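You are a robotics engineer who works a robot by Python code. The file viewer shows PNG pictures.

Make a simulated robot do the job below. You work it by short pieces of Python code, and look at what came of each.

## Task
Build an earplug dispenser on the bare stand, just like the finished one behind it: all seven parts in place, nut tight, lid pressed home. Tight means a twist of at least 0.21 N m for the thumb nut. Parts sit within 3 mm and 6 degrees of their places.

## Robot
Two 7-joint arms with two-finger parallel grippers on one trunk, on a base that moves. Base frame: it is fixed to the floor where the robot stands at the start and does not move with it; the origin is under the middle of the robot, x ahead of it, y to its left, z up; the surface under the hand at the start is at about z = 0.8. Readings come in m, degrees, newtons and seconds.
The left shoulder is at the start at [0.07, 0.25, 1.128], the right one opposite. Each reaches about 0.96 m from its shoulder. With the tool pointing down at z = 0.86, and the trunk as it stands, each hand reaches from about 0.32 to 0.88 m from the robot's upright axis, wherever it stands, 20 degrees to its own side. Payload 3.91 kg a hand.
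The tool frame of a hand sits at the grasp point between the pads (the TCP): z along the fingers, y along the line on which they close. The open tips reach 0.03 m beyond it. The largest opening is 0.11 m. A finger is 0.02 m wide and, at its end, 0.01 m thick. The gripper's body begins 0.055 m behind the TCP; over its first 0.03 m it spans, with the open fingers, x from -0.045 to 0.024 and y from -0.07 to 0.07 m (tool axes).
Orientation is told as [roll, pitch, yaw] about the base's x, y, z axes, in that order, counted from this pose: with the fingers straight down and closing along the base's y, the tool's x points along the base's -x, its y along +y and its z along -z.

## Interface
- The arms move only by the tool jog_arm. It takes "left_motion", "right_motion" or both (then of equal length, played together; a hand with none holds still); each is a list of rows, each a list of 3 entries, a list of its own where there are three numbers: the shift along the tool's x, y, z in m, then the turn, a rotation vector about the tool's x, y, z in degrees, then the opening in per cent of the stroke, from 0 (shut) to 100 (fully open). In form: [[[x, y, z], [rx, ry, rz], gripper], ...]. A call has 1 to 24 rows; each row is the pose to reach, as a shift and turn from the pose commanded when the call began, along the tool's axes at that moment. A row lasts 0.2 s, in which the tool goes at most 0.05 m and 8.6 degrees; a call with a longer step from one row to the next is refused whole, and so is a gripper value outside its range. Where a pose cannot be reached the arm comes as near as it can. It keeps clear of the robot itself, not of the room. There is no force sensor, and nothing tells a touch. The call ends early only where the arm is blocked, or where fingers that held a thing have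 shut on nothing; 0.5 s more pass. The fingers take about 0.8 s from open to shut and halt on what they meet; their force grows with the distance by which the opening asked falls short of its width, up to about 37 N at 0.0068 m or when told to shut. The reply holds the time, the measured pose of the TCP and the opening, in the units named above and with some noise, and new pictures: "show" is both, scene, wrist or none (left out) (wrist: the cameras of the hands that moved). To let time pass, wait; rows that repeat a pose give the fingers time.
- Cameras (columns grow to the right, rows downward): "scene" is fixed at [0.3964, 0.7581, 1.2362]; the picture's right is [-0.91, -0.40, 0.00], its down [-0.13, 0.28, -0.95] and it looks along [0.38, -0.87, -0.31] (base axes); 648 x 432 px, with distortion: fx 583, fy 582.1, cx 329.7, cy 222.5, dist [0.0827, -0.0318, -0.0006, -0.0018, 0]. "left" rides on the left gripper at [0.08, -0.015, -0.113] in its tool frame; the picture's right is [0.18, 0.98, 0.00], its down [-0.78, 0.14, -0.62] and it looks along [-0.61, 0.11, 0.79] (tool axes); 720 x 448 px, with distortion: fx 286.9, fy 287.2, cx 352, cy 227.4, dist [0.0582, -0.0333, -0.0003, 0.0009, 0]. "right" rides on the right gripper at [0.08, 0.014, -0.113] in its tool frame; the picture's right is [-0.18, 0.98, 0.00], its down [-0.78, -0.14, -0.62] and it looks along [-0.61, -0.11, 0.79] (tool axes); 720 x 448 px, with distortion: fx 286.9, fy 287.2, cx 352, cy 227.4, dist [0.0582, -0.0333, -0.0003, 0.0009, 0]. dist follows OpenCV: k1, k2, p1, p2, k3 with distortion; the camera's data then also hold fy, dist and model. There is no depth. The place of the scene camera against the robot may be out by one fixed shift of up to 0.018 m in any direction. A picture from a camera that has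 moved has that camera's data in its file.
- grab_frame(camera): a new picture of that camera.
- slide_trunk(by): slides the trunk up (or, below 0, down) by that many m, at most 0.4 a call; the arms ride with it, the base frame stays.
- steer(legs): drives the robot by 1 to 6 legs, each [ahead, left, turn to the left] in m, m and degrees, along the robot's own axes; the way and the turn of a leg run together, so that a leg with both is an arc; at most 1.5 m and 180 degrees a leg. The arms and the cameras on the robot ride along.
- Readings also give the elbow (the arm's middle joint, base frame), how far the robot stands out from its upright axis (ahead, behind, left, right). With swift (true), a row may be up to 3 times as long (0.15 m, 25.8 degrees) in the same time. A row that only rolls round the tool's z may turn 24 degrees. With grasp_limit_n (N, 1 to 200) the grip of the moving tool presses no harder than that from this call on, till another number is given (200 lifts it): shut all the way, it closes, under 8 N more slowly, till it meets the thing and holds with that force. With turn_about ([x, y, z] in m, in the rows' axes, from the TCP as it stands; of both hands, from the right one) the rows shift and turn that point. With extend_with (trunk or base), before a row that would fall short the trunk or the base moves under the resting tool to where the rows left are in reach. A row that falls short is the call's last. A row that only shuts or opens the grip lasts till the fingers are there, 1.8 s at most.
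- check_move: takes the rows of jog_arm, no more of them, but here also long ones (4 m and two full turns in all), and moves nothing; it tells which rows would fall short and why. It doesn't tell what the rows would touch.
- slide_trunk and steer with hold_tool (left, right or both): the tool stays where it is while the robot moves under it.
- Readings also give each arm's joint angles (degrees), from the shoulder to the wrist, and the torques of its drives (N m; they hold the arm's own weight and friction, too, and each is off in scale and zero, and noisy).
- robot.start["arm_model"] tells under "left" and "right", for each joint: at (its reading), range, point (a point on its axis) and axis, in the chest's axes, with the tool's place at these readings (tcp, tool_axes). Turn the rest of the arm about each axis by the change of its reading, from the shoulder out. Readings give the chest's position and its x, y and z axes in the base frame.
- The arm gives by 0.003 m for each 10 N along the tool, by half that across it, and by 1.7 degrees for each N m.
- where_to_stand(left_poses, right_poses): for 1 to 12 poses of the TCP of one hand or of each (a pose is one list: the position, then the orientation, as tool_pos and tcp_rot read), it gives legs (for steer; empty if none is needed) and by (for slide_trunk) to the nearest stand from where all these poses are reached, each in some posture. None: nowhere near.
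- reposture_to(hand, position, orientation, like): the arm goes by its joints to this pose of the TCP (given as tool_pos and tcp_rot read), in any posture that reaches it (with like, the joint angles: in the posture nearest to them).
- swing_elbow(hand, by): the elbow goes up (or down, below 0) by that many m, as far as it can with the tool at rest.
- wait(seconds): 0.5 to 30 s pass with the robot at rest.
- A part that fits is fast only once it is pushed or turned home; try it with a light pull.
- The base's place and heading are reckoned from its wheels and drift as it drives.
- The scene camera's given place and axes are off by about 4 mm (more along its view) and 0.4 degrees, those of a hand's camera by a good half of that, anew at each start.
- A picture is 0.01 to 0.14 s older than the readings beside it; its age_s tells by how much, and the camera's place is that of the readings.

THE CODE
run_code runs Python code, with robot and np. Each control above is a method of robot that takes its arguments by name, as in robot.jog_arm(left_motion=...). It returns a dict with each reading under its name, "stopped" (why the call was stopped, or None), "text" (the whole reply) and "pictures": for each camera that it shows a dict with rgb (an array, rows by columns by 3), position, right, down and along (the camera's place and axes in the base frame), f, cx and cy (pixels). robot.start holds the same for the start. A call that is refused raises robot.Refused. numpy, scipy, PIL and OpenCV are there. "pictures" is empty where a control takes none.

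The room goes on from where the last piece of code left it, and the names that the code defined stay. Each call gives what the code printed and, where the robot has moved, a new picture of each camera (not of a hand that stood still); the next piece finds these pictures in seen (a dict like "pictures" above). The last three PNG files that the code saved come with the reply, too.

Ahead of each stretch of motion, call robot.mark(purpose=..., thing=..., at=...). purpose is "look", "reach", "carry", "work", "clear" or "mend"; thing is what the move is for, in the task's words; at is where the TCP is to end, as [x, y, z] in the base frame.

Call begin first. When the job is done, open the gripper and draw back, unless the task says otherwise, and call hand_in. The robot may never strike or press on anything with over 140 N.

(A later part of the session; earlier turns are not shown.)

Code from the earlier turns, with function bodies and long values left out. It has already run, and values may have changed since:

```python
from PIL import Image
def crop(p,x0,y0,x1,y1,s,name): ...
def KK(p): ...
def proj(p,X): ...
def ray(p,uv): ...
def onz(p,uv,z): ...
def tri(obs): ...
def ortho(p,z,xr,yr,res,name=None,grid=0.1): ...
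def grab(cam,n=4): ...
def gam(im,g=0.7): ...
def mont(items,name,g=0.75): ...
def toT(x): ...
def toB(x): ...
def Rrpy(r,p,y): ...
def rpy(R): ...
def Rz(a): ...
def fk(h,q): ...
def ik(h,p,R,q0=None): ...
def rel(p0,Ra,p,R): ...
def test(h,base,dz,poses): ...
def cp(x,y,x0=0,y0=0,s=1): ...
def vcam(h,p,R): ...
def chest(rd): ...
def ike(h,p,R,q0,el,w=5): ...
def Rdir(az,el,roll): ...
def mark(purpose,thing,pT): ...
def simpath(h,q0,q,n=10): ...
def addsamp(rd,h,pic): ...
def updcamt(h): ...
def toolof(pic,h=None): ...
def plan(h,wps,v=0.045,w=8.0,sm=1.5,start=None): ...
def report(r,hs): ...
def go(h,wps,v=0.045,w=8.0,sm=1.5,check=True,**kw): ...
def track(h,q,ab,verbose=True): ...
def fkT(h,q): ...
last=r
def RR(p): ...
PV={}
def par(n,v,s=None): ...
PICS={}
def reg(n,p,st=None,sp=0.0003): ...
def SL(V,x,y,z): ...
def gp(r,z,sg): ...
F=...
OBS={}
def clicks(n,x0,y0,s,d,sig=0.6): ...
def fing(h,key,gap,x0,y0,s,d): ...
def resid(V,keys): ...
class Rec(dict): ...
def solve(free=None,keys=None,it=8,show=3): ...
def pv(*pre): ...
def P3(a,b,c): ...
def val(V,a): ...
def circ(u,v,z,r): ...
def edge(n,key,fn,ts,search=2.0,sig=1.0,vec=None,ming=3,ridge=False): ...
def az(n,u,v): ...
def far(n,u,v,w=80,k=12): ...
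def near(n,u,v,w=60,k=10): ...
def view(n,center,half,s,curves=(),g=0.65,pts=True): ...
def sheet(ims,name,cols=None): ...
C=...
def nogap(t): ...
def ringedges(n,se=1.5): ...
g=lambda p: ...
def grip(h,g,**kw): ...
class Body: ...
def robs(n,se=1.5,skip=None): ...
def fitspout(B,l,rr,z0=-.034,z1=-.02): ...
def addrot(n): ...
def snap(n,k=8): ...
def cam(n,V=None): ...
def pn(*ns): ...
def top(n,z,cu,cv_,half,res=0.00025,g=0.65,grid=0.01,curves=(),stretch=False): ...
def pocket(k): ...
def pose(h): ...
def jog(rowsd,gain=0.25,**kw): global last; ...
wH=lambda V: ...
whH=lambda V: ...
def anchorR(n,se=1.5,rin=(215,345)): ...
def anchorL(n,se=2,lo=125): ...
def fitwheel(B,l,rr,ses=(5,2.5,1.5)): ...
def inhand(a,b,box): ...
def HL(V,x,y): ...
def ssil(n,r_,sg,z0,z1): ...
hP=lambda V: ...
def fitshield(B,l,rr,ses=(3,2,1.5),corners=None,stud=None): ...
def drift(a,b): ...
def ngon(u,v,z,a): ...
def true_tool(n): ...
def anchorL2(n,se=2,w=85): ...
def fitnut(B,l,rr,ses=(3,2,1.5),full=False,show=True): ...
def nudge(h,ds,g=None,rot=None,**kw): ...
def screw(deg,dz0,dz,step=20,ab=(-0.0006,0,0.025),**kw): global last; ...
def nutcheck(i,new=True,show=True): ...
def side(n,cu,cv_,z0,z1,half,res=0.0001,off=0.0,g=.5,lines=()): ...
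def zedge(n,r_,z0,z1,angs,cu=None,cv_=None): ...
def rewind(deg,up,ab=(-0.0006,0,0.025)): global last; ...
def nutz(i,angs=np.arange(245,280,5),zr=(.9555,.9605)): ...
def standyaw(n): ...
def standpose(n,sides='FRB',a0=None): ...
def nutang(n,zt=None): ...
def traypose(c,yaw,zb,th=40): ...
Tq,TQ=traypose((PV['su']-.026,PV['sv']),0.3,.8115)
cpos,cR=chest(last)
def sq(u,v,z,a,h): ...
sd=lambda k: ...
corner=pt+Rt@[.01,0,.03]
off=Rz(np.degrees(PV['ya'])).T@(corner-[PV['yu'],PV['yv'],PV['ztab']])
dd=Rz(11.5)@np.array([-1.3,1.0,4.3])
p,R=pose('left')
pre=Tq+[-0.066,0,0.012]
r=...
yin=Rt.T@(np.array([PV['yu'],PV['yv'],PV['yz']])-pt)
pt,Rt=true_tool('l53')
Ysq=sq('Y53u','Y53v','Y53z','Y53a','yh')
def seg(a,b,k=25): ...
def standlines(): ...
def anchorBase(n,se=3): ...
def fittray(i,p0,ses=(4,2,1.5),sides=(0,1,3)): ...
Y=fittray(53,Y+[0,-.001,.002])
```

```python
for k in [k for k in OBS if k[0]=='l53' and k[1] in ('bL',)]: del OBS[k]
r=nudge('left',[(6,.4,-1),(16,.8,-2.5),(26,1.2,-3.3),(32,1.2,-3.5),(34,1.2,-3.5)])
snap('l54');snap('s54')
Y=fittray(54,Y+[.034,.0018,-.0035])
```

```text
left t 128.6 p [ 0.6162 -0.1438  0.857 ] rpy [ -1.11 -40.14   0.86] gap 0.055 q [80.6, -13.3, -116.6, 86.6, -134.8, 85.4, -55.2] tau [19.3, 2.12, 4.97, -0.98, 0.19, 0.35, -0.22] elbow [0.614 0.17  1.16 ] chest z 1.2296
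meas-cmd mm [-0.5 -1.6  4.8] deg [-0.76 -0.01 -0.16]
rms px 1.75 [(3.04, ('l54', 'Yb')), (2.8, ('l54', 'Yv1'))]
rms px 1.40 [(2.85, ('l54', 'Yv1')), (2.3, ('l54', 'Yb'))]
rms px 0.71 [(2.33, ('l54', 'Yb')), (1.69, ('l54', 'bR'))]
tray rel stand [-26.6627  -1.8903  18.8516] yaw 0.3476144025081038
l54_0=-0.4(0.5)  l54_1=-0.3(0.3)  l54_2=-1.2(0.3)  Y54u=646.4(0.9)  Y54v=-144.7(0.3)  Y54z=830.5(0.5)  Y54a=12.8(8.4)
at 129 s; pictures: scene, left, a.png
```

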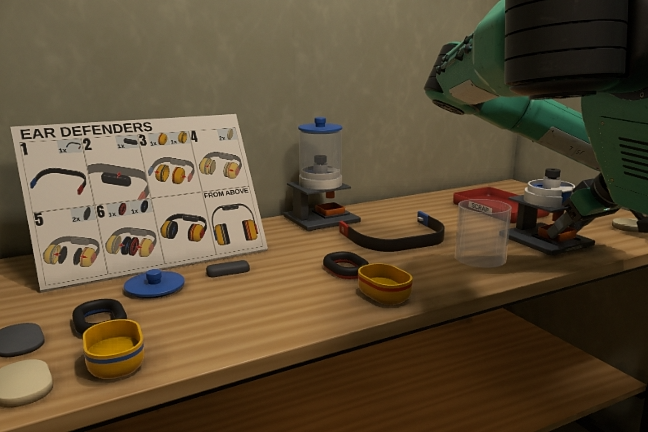

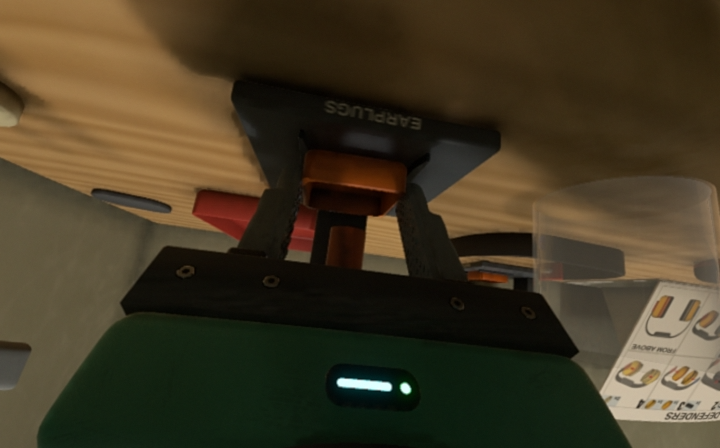

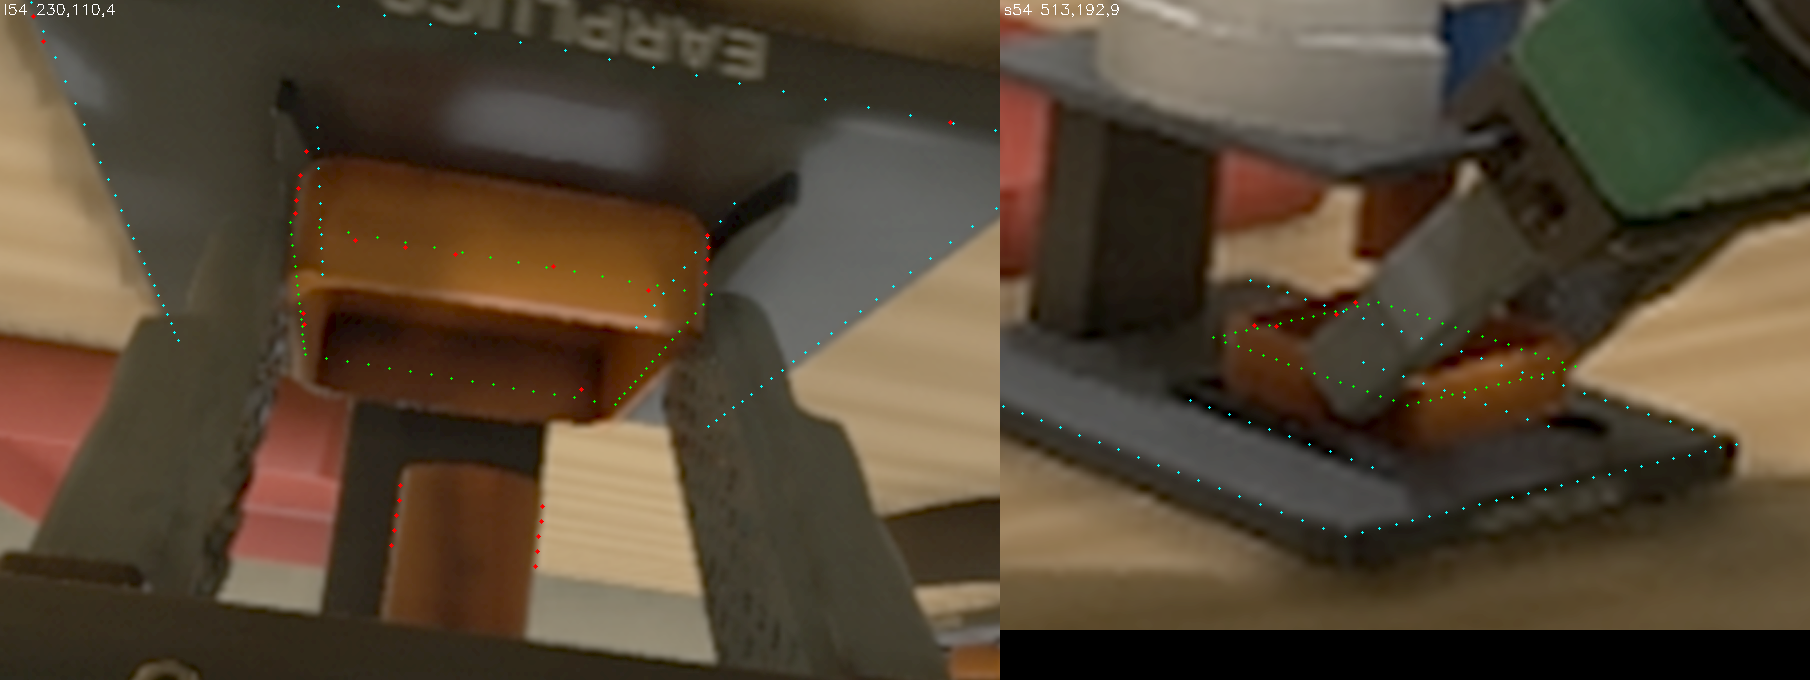

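```python
for k in [k for k in OBS if k[0] in ('l54','s54')]: del OBS[k]
for k in pn('l54'): PV[k]=0.
Y=fittray(54,np.array([.646,-.1445,.8355]),ses=(5,3,2))
sheet([view('l54',(362,165),(145,90),6,[],g=.42,pts=False)],'b.png')
sheet([view('s54',(.64,'sv',.84),(45,35),10,[],g=.5,pts=False),view('s3',(.64,'sv',.84),(45,35),10,[],g=.5,pts=False)],'c.png')
print(inhand('s51','s54',(505,222,530,245)),inhand('s51','s54',(508,165,560,205)))
```

```text
rms px 1.13 [(2.12, ('l54', 'bR')), (1.62, ('s54', 'Yb'))]
rms px 1.01 [(1.87, ('l54', 'sp-1')), (1.81, ('s54', 'Yb'))]
rms px 0.87 [(1.93, ('l54', 'sp-1')), (1.63, ('l54', 'sp1'))]
tray rel stand [-27.509   -1.3659  24.446 ] yaw -0.3798061647849357
l54_0=-0.4(0.4)  l54_1=0.4(0.3)  l54_2=-1.5(0.3)  Y54u=645.6(0.8)  Y54v=-144.1(0.3)  Y54z=836.1(0.4)  Y54a=0.1(6.8)
(0.9919540822432501, array([0.3401, 0.0788], dtype=float32)) (0.9192619708850301, array([-0.3934, -0.2982], dtype=float32))
at 129 s; pictures: a.png, b.png, c.png
```

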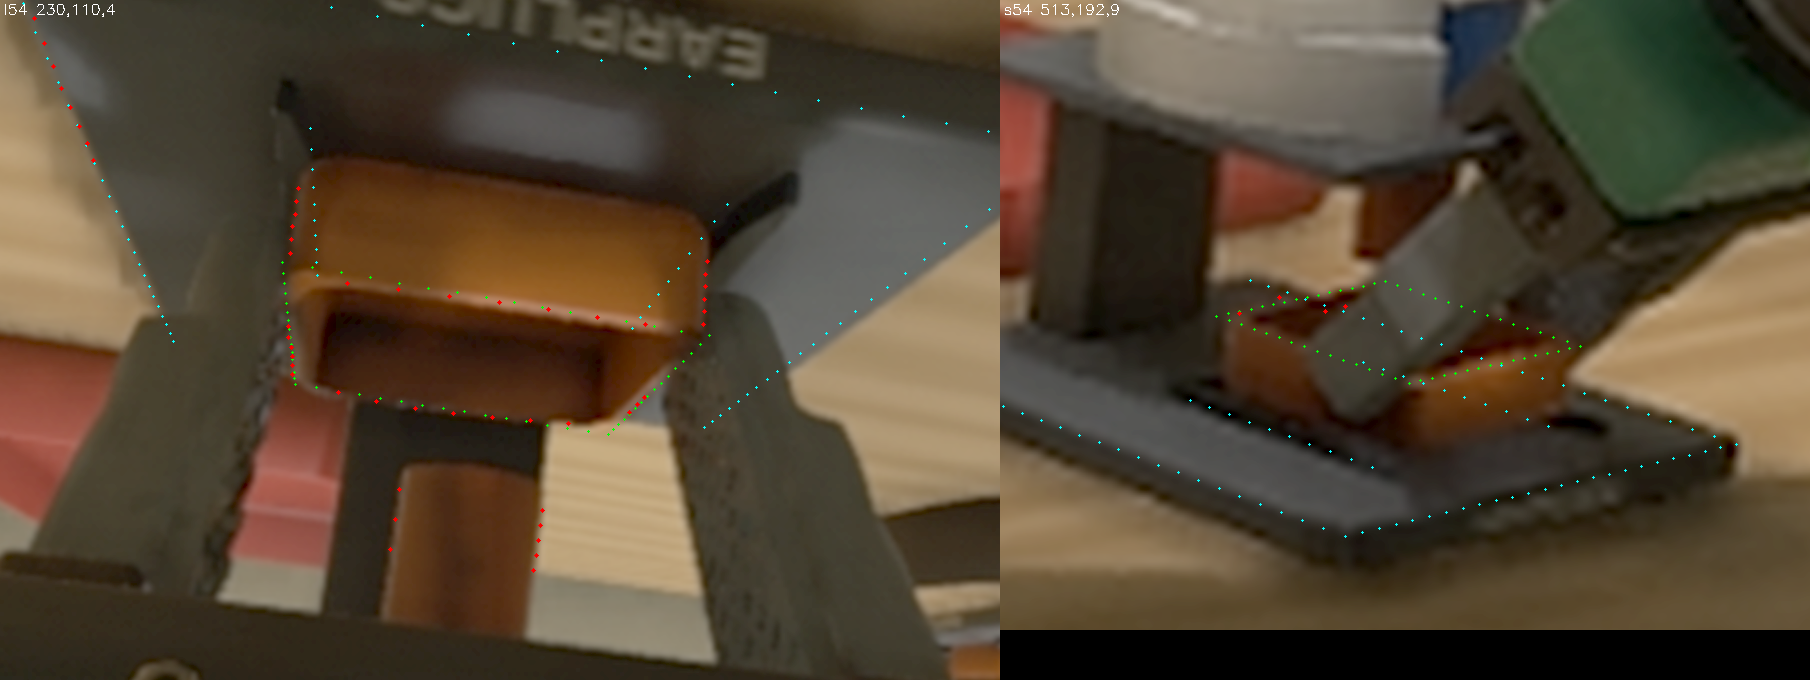

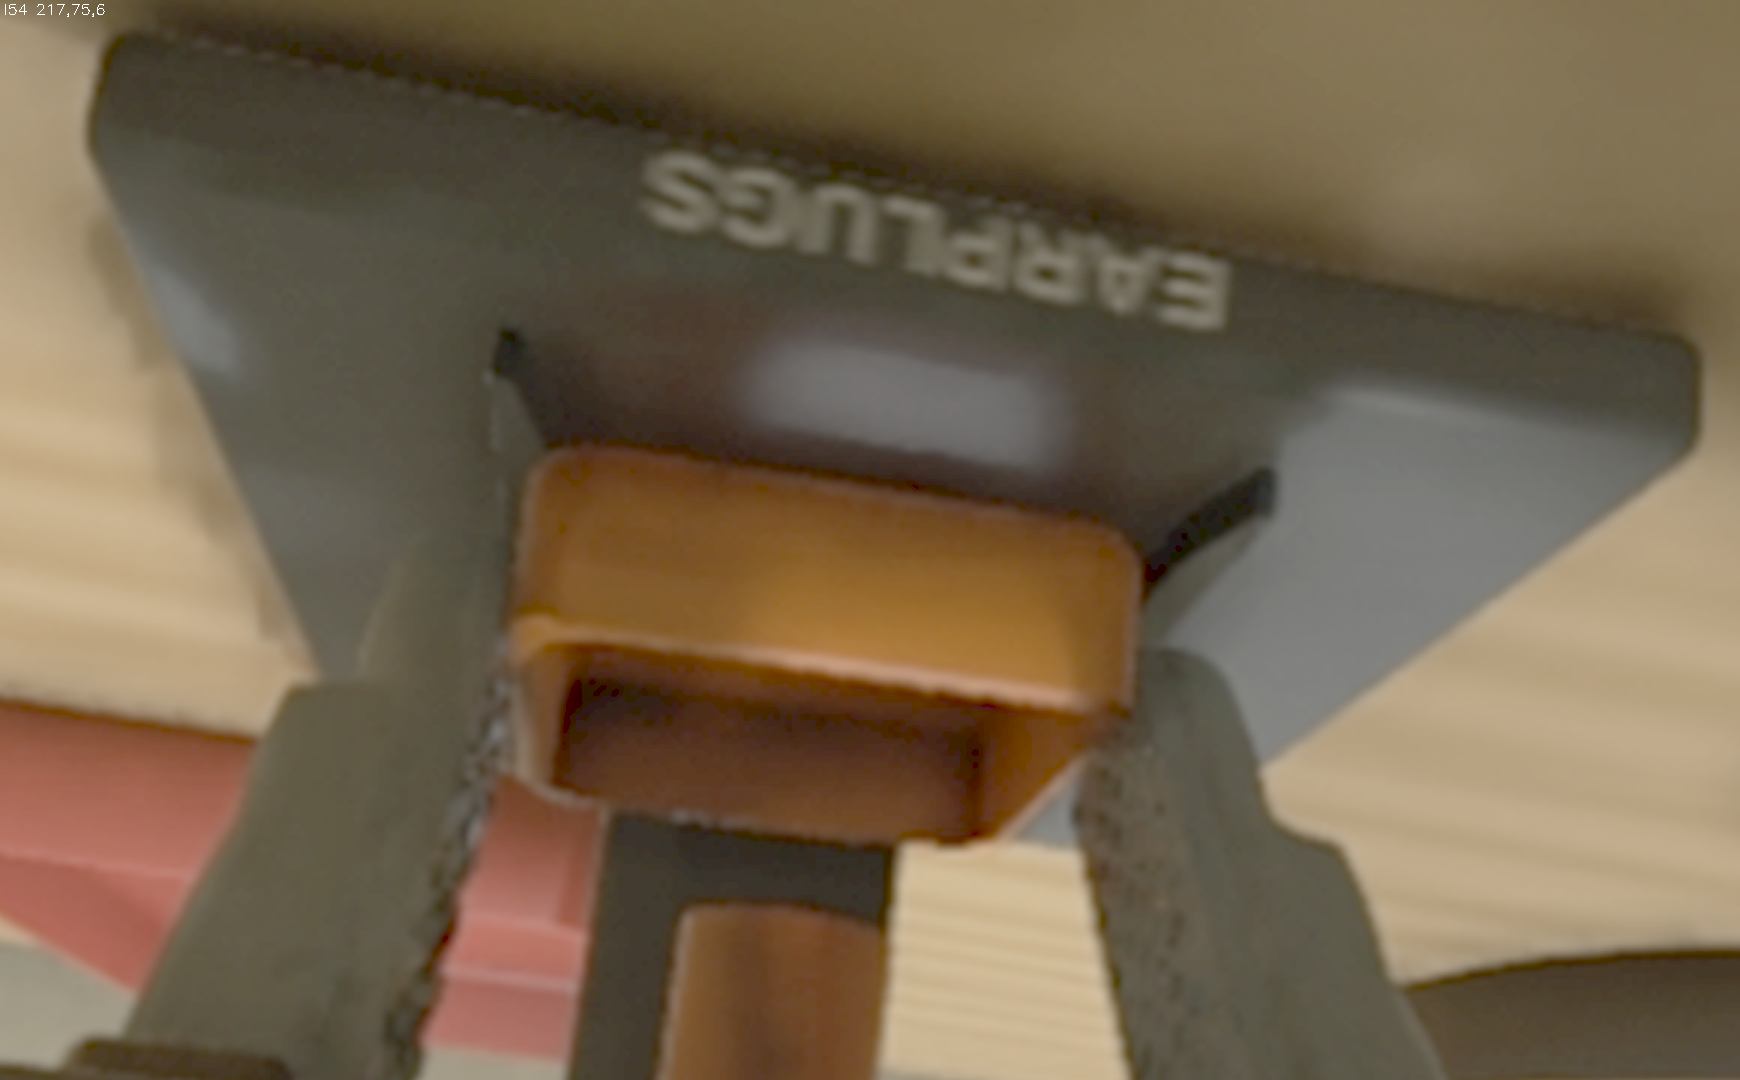

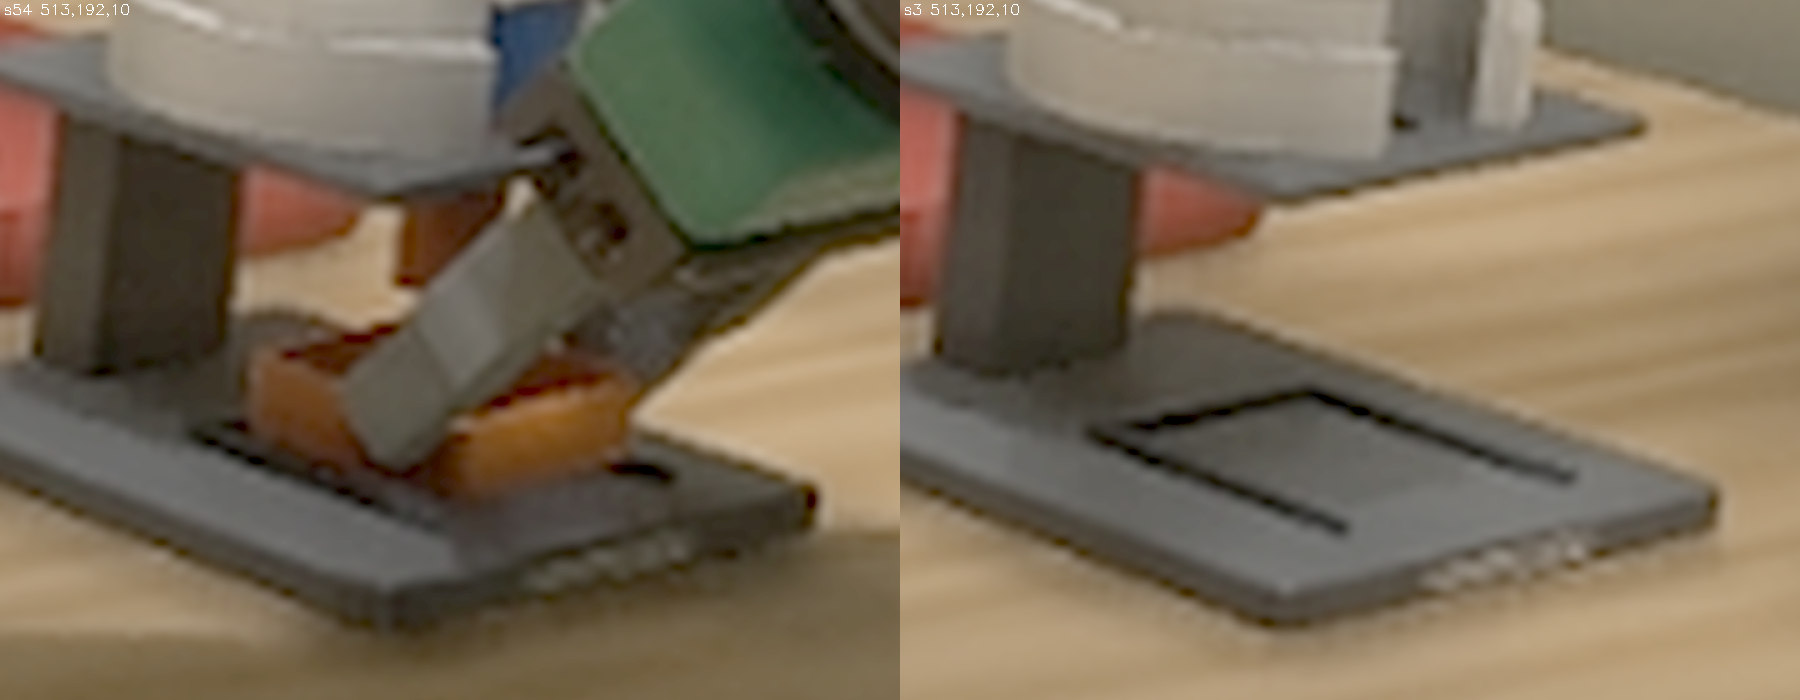

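```python
c=cam('l54')
def vert(c,b,t,zb_):
    Pb=onz(c,b,zb_); d=ray(c,t)[0]; s=(Pb[0]-c['position'][0])/d[0]; return Pb,c['position']+d*s
for b,t in (((508,329),(503,372)),((1267,466),(1263,512))):
    Pb,Pt=vert(c,cp(*b,217,75,6),cp(*t,217,75,6),PV['zb']); print('rail',(Pb-[PV['su'],PV['sv'],PV['zb']])*1e3,(Pt[2]-Pb[2])*1e3)
Pt,Pb=vert(c,cp(830,660,217,75,6),cp(850,478,217,75,6),PV['Y54z']); print('tray front top/bottom',(Pt-[PV['su'],PV['sv'],PV['zb']])*1e3,(Pb-[PV['su'],PV['sv'],PV['zb']])*1e3)
D=[([100.0,28.7,-68.6,93.5,-78.7,115.2,-110.9],[25.43,0.13,8.12,-2.15,0.0,0.25,-0.05]),([79.3,90.1,-97.7,138.2,-103.9,77.8,-119.6],[8.72,4.48,7.32,1.4,-0.03,0.23,-0.04]),([69.5,84.2,-103.4,132.2,-115.4,67.2,-115.7],[9.83,7.3,6.2,3.05,0.02,0.23,-0.15]),([89.1,-3.7,-92.8,77.9,-90.6,87.1,-87.5],[26.53,0.44,9.75,-0.41,0.12,0.15,-0.08]),([85.0,-4.3,-96.1,76.4,-93.8,83.3,-87.9],[26.45,0.7,8.78,0.3,-0.15,0.07,-0.13]),([77.4,-2.7,-97.4,46.9,-94.5,76.4,-113.4],[30.6,0.05,6.08,0.15,0.0,0.13,-0.07]),([75.0,94.5,-108.4,110.1,-101.5,58.5,-114.1],[7.65,7.4,7.27,1.16,0,0.24,-0.15]),([74.0,40.1,-101.9,111.6,-110.3,74.3,6.4],[22.4,3.0,8.04,2.0,-0.04,0.17,-0.07]),([82.8,-3.9,-88.2,74.3,-98.2,90.2,158.8],[27.3,0.1,8.8,0.5,-0.08,0.1,-0.16]),([80.9,51.5,-116.8,103.1,-151.8,60.2,-75.7],[20.81,3.5,8.25,1.49,-0.65,0.33,-0.06]),([81.3,51.9,-116.7,103.8,-151.5,60.6,-76.0],[21.4,3.7,8.1,0.9,-0.65,0.3,-0.1]),([86.9,-4.0,-93.8,73.9,-91.9,85.6,-91.1],[27.4,0.7,9.1,-0.8,-0.09,0.15,-0.13])]
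def regr(q):
    a,b,ps,ax=fk('left',q); pts=[(2,ps[3]),(3,ps[5]),(6,a),(6,a+.05*b[:,0]),(6,ps[5]),(2,(ps[1]+ps[3])/2)]
    return np.c_[np.array([[ax[j]@np.cross(P_-ps[j],[0,0,9.81]) if j<=k else 0 for k,P_ in pts] for j in range(7)]),np.eye(7)]
sg=np.array([.6,.6,.45,.55,.15,.15,.04])
A=np.vstack([regr(q)/sg[:,None] for q,t in D]); bb=np.concatenate([np.array(t)/sg for q,t in D]); gm=np.linalg.lstsq(A,bb,rcond=1e-6)[0]; print('fit',np.std(A@gm-bb))
def wrench(q,t,pts):
    a,b,ps,ax=fk('left',q); e=-(np.array(t)-regr(q)@gm); print('ext tau',e.round(2))
    for n,pp in pts.items():
        J=np.cross(ax,a+b@np.array(pp)-ps)/sg[:,None]; f=np.linalg.lstsq(J,e/sg,rcond=None)[0]; print('  ',n,(cR@f).round(1),'chi2',round(np.sum((J@f-e/sg)**2),1))
cand={'right tip':(0.01,-.03,.03),'left tip':(.01,.03,.03),'camera':(.09,-.015,-.12),'body right':(0,-.07,-.08),'wrist':(0,0,-.19),'body front':(-.045,0,-.055)}
wrench([79.8,-15.3,-116.6,89.0,-134.8,89.3,-52.3],[20.59,0.21,6.59,1.06,-0.15,0.22,-0.2],cand)
wrench(last['left_joint angles'],last['left_joint torques'],cand)
snap('r54'); Image.fromarray(gam(PICS['r54']['rgb'])).resize((1440,896)).save('a.png')
```

```text
rail [-55.7092 -32.7206   0.    ] 4.017549757084349
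rail [-56.7401  35.1186   0.    ] 4.456763805050001
tray front top/bottom [-55.3981  -1.3739  24.446 ] [-55.3981  -1.7416   7.5965]
fit 0.6602837476025682
ext tau [ 1.54 -1.44  1.55 -0.59 -0.43  0.36  0.12]
   right tip [-0.5  0.1  4.9] chi2 5.6
   left tip [-0.8 -1.1  3.7] chi2 22.0
   camera [ 1.5 -0.9  3.4] chi2 19.0
   body right [-0.1 -0.4  3.5] chi2 12.6
   wrist [ 0.2 -4.7  2.9] chi2 23.7
   body front [-1.3  1.2  5.5] chi2 9.6
ext tau [ 3.8  -3.03  3.16  1.18 -0.79  0.19  0.14]
   right tip [-3.3  0.  10.2] chi2 2.5
   left tip [-3.1 -2.8  8.2] chi2 30.1
   camera [ 0.7 -0.7  8.7] chi2 62.3
   body right [-3.5  1.3  9. ] chi2 22.1
   wrist [-2.7 -1.6 10. ] chi2 48.0
   body front [-4.6  0.8 10.4] chi2 17.4
at 129 s; pictures: a.png
```

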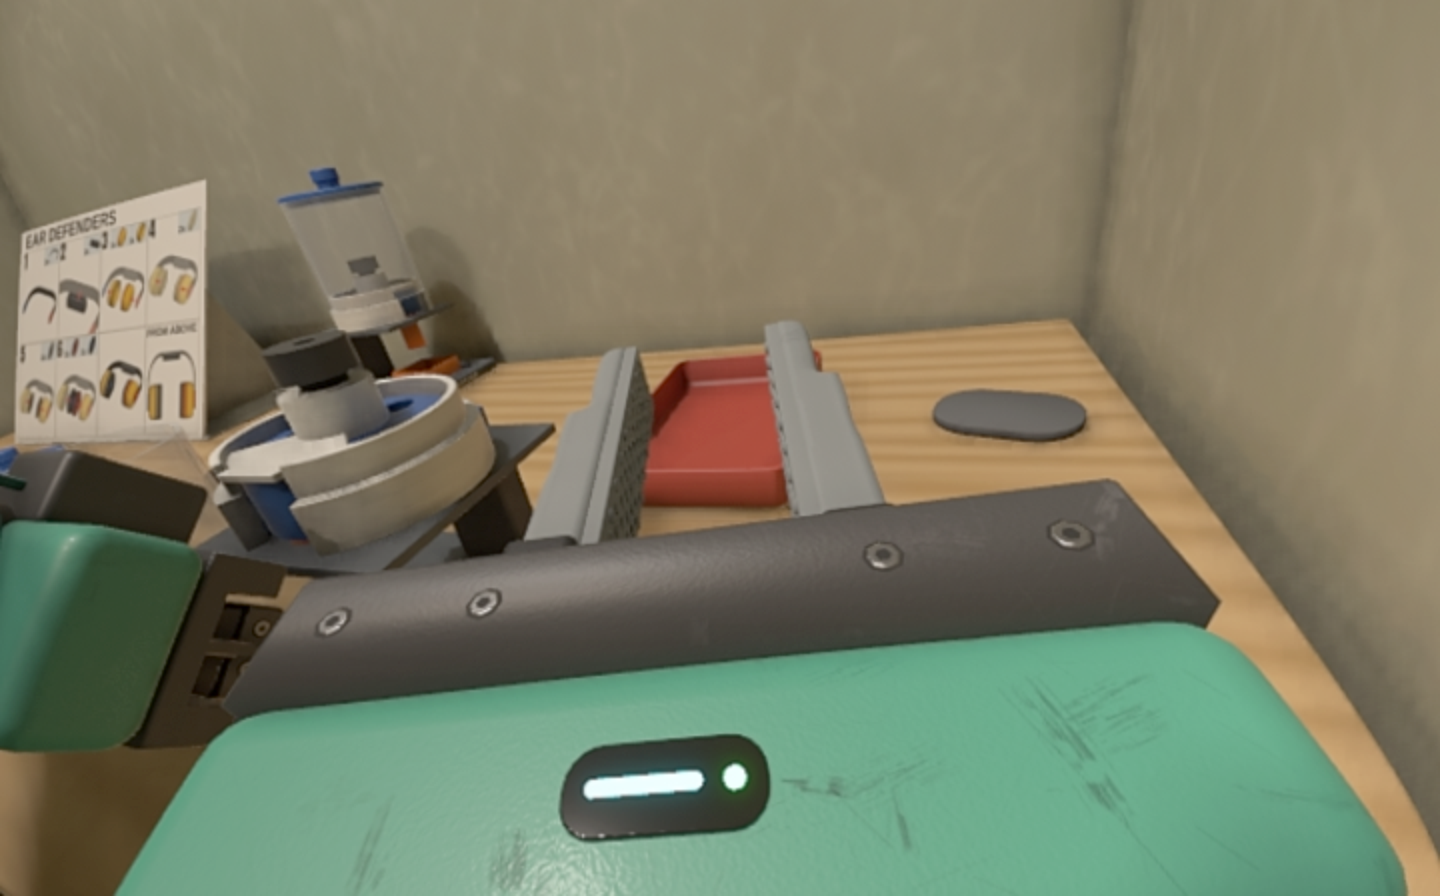

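```python
mark('mend','the tray',Tq)
r=nudge('left',[(0,.6,2.5),(.5,1.1,3),(1,1.1,1),(1.3,1.1,-1.2)],gain=0)
wrench(last['left_joint angles'],last['left_joint torques'],{k:cand[k] for k in ('right tip','left tip')}|{'mid':(0.01,0,.03)})
snap('l55');snap('s55')
Y=fittray(55,np.array([.647,-.1425,.831]),ses=(5,3,2))
sheet([view('l55',(362,165),(145,90),6,[],g=.42,pts=False)],'b.png')
sheet([view('s55',(.64,'sv',.84),(45,35),10,[],g=.5,pts=False),view('s3',(.64,'sv',.84),(45,35),10,[],g=.5,pts=False)],'c.png')
```

```text
left t 129.6 p [ 0.6178 -0.1435  0.8564] rpy [ -1.09 -40.26   0.89] gap 0.055 q [80.6, -13.3, -116.6, 86.5, -134.9, 85.4, -55.1] tau [17.38, 2.06, 3.83, -1.31, 0.34, -0.07, -0.25] elbow [0.614 0.17  1.16 ] chest z 1.2298
meas-cmd mm [ 0.  -2.   4.2] deg [-0.55 -0.13 -0.07]
ext tau [ 5.74 -2.97  4.3   1.5  -0.94  0.61  0.17]
   right tip [-4.4  1.9 14.9] chi2 3.4
   left tip [-4.  -2.3 12. ] chi2 63.4
   mid [-3.8 -0.3 14. ] chi2 19.8
rms px 1.92 [(3.79, ('l55', 'Yb')), (3.61, ('l55', 'Yv1'))]
rms px 1.27 [(1.92, ('l55', 'Yb')), (1.65, ('l55', 'Yf'))]
rms px 0.69 [(1.15, ('s55', 'Yb')), (1.01, ('l55', 'bF'))]
tray rel stand [-32.7004  -0.8729  20.4744] yaw 0.1531924560395118
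l55_0=0.4(0.4)  l55_1=-0.3(0.2)  l55_2=-2.7(0.2)  Y55u=640.4(0.9)  Y55v=-143.6(0.2)  Y55z=832.2(0.4)  Y55a=9.4(8.2)
at 130 s; pictures: scene, a.png, b.png, c.png
```

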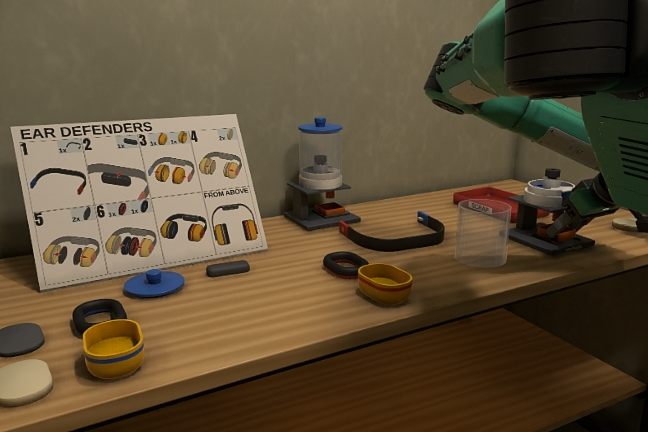

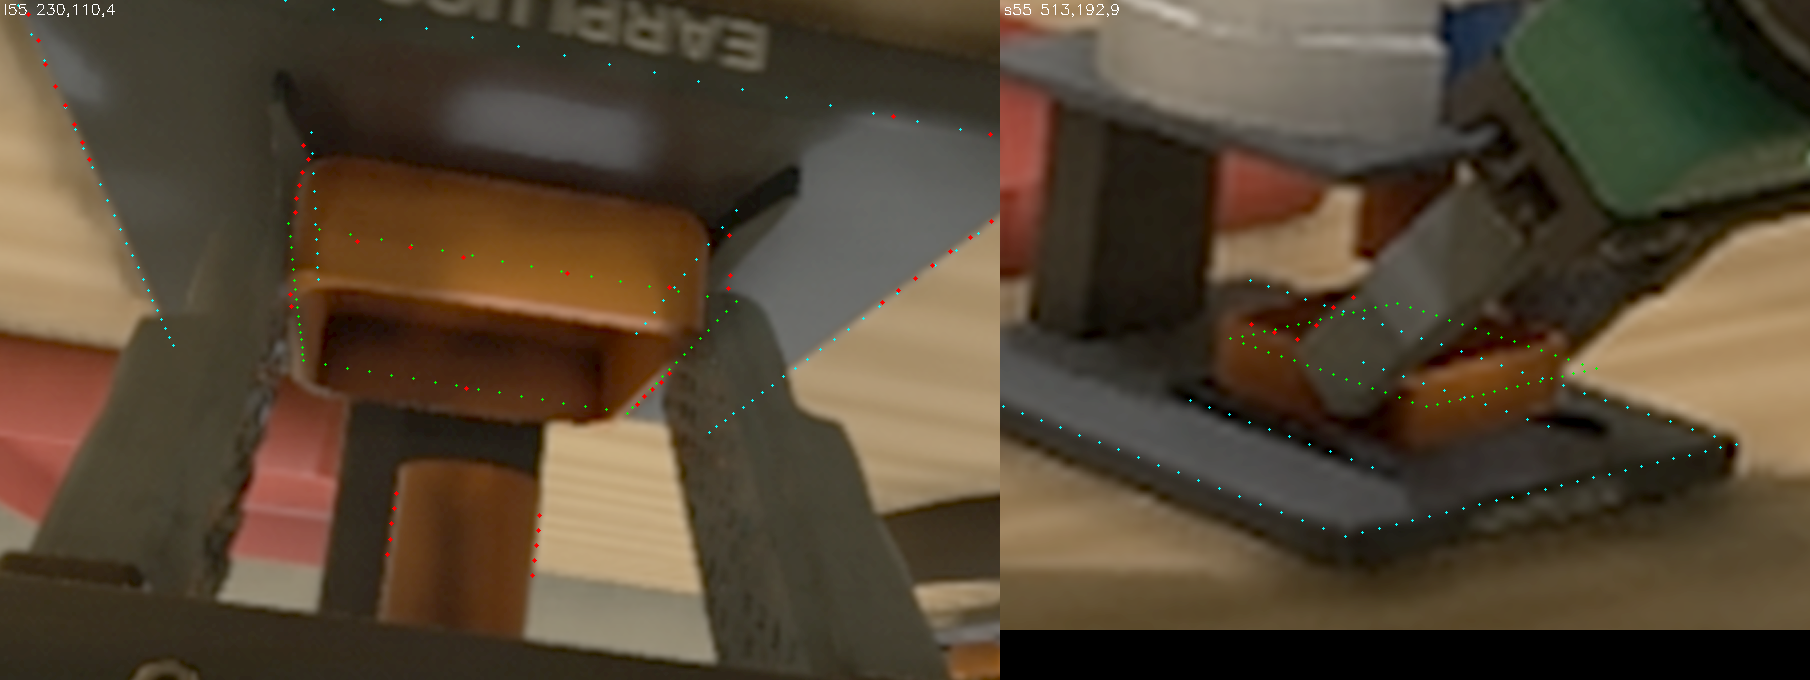

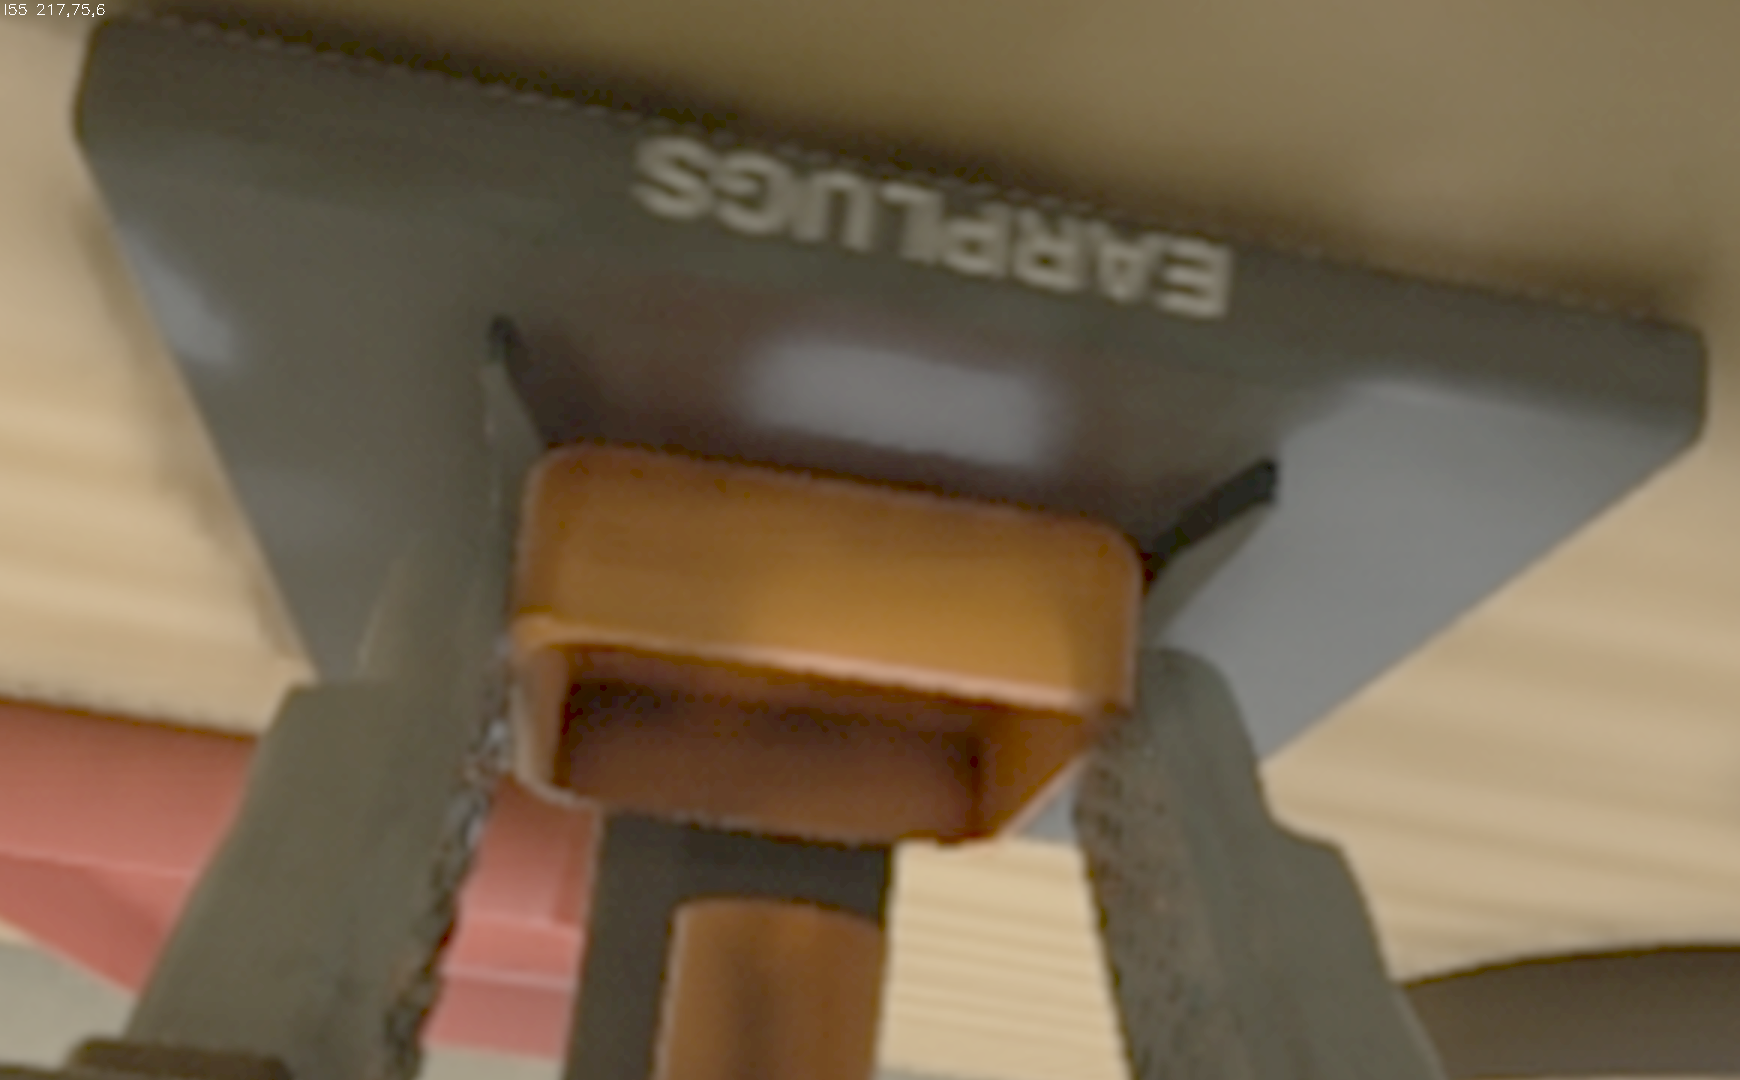

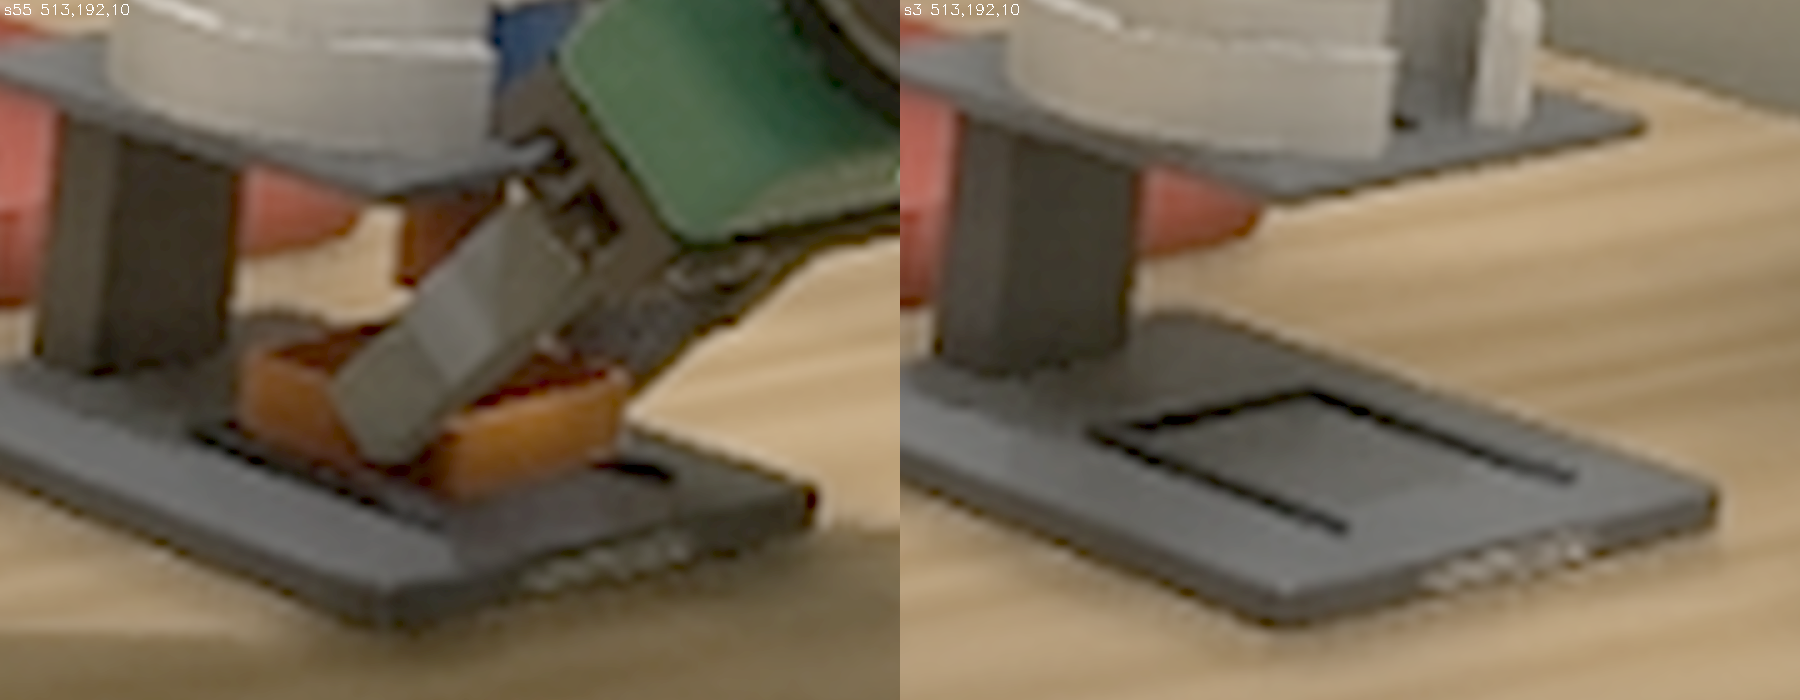

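```python
r=nudge('left',[(-.5,.3,3.5),(-1,.9,6.5)],rot=[(.1,0,-.1),(.3,0,-.2)],gain=0.3)
wrench(last['left_joint angles'],last['left_joint torques'],{'right tip':cand['right tip']})
snap('l56');snap('s56')
sheet([view('l56',(362,165),(145,90),6,[],g=.42,pts=False)],'b.png')
sheet([view('l15',(362,85),(70,35),10,[],g=.6,pts=False)],'c.png')
```

```text
left t 131.1 p [ 0.6164 -0.1395  0.8573] rpy [  0.33 -39.98   0.12] gap 0.055 q [81.1, -13.0, -116.6, 87.0, -133.9, 86.0, -55.7] tau [22.95, -0.24, 8.72, 0.15, -0.6, 0.49, -0.12] elbow [0.617 0.174 1.162] chest z 1.2299
meas-cmd mm [-0.4  1.1 -1.4] deg [0.23 0.16 0.28]
ext tau [ 0.22 -0.53 -0.6  -0.    0.01  0.06  0.04]
   right tip [ 0.1  0.1 -0.1] chi2 3.5
at 131 s; pictures: scene, left, b.png, c.png
```

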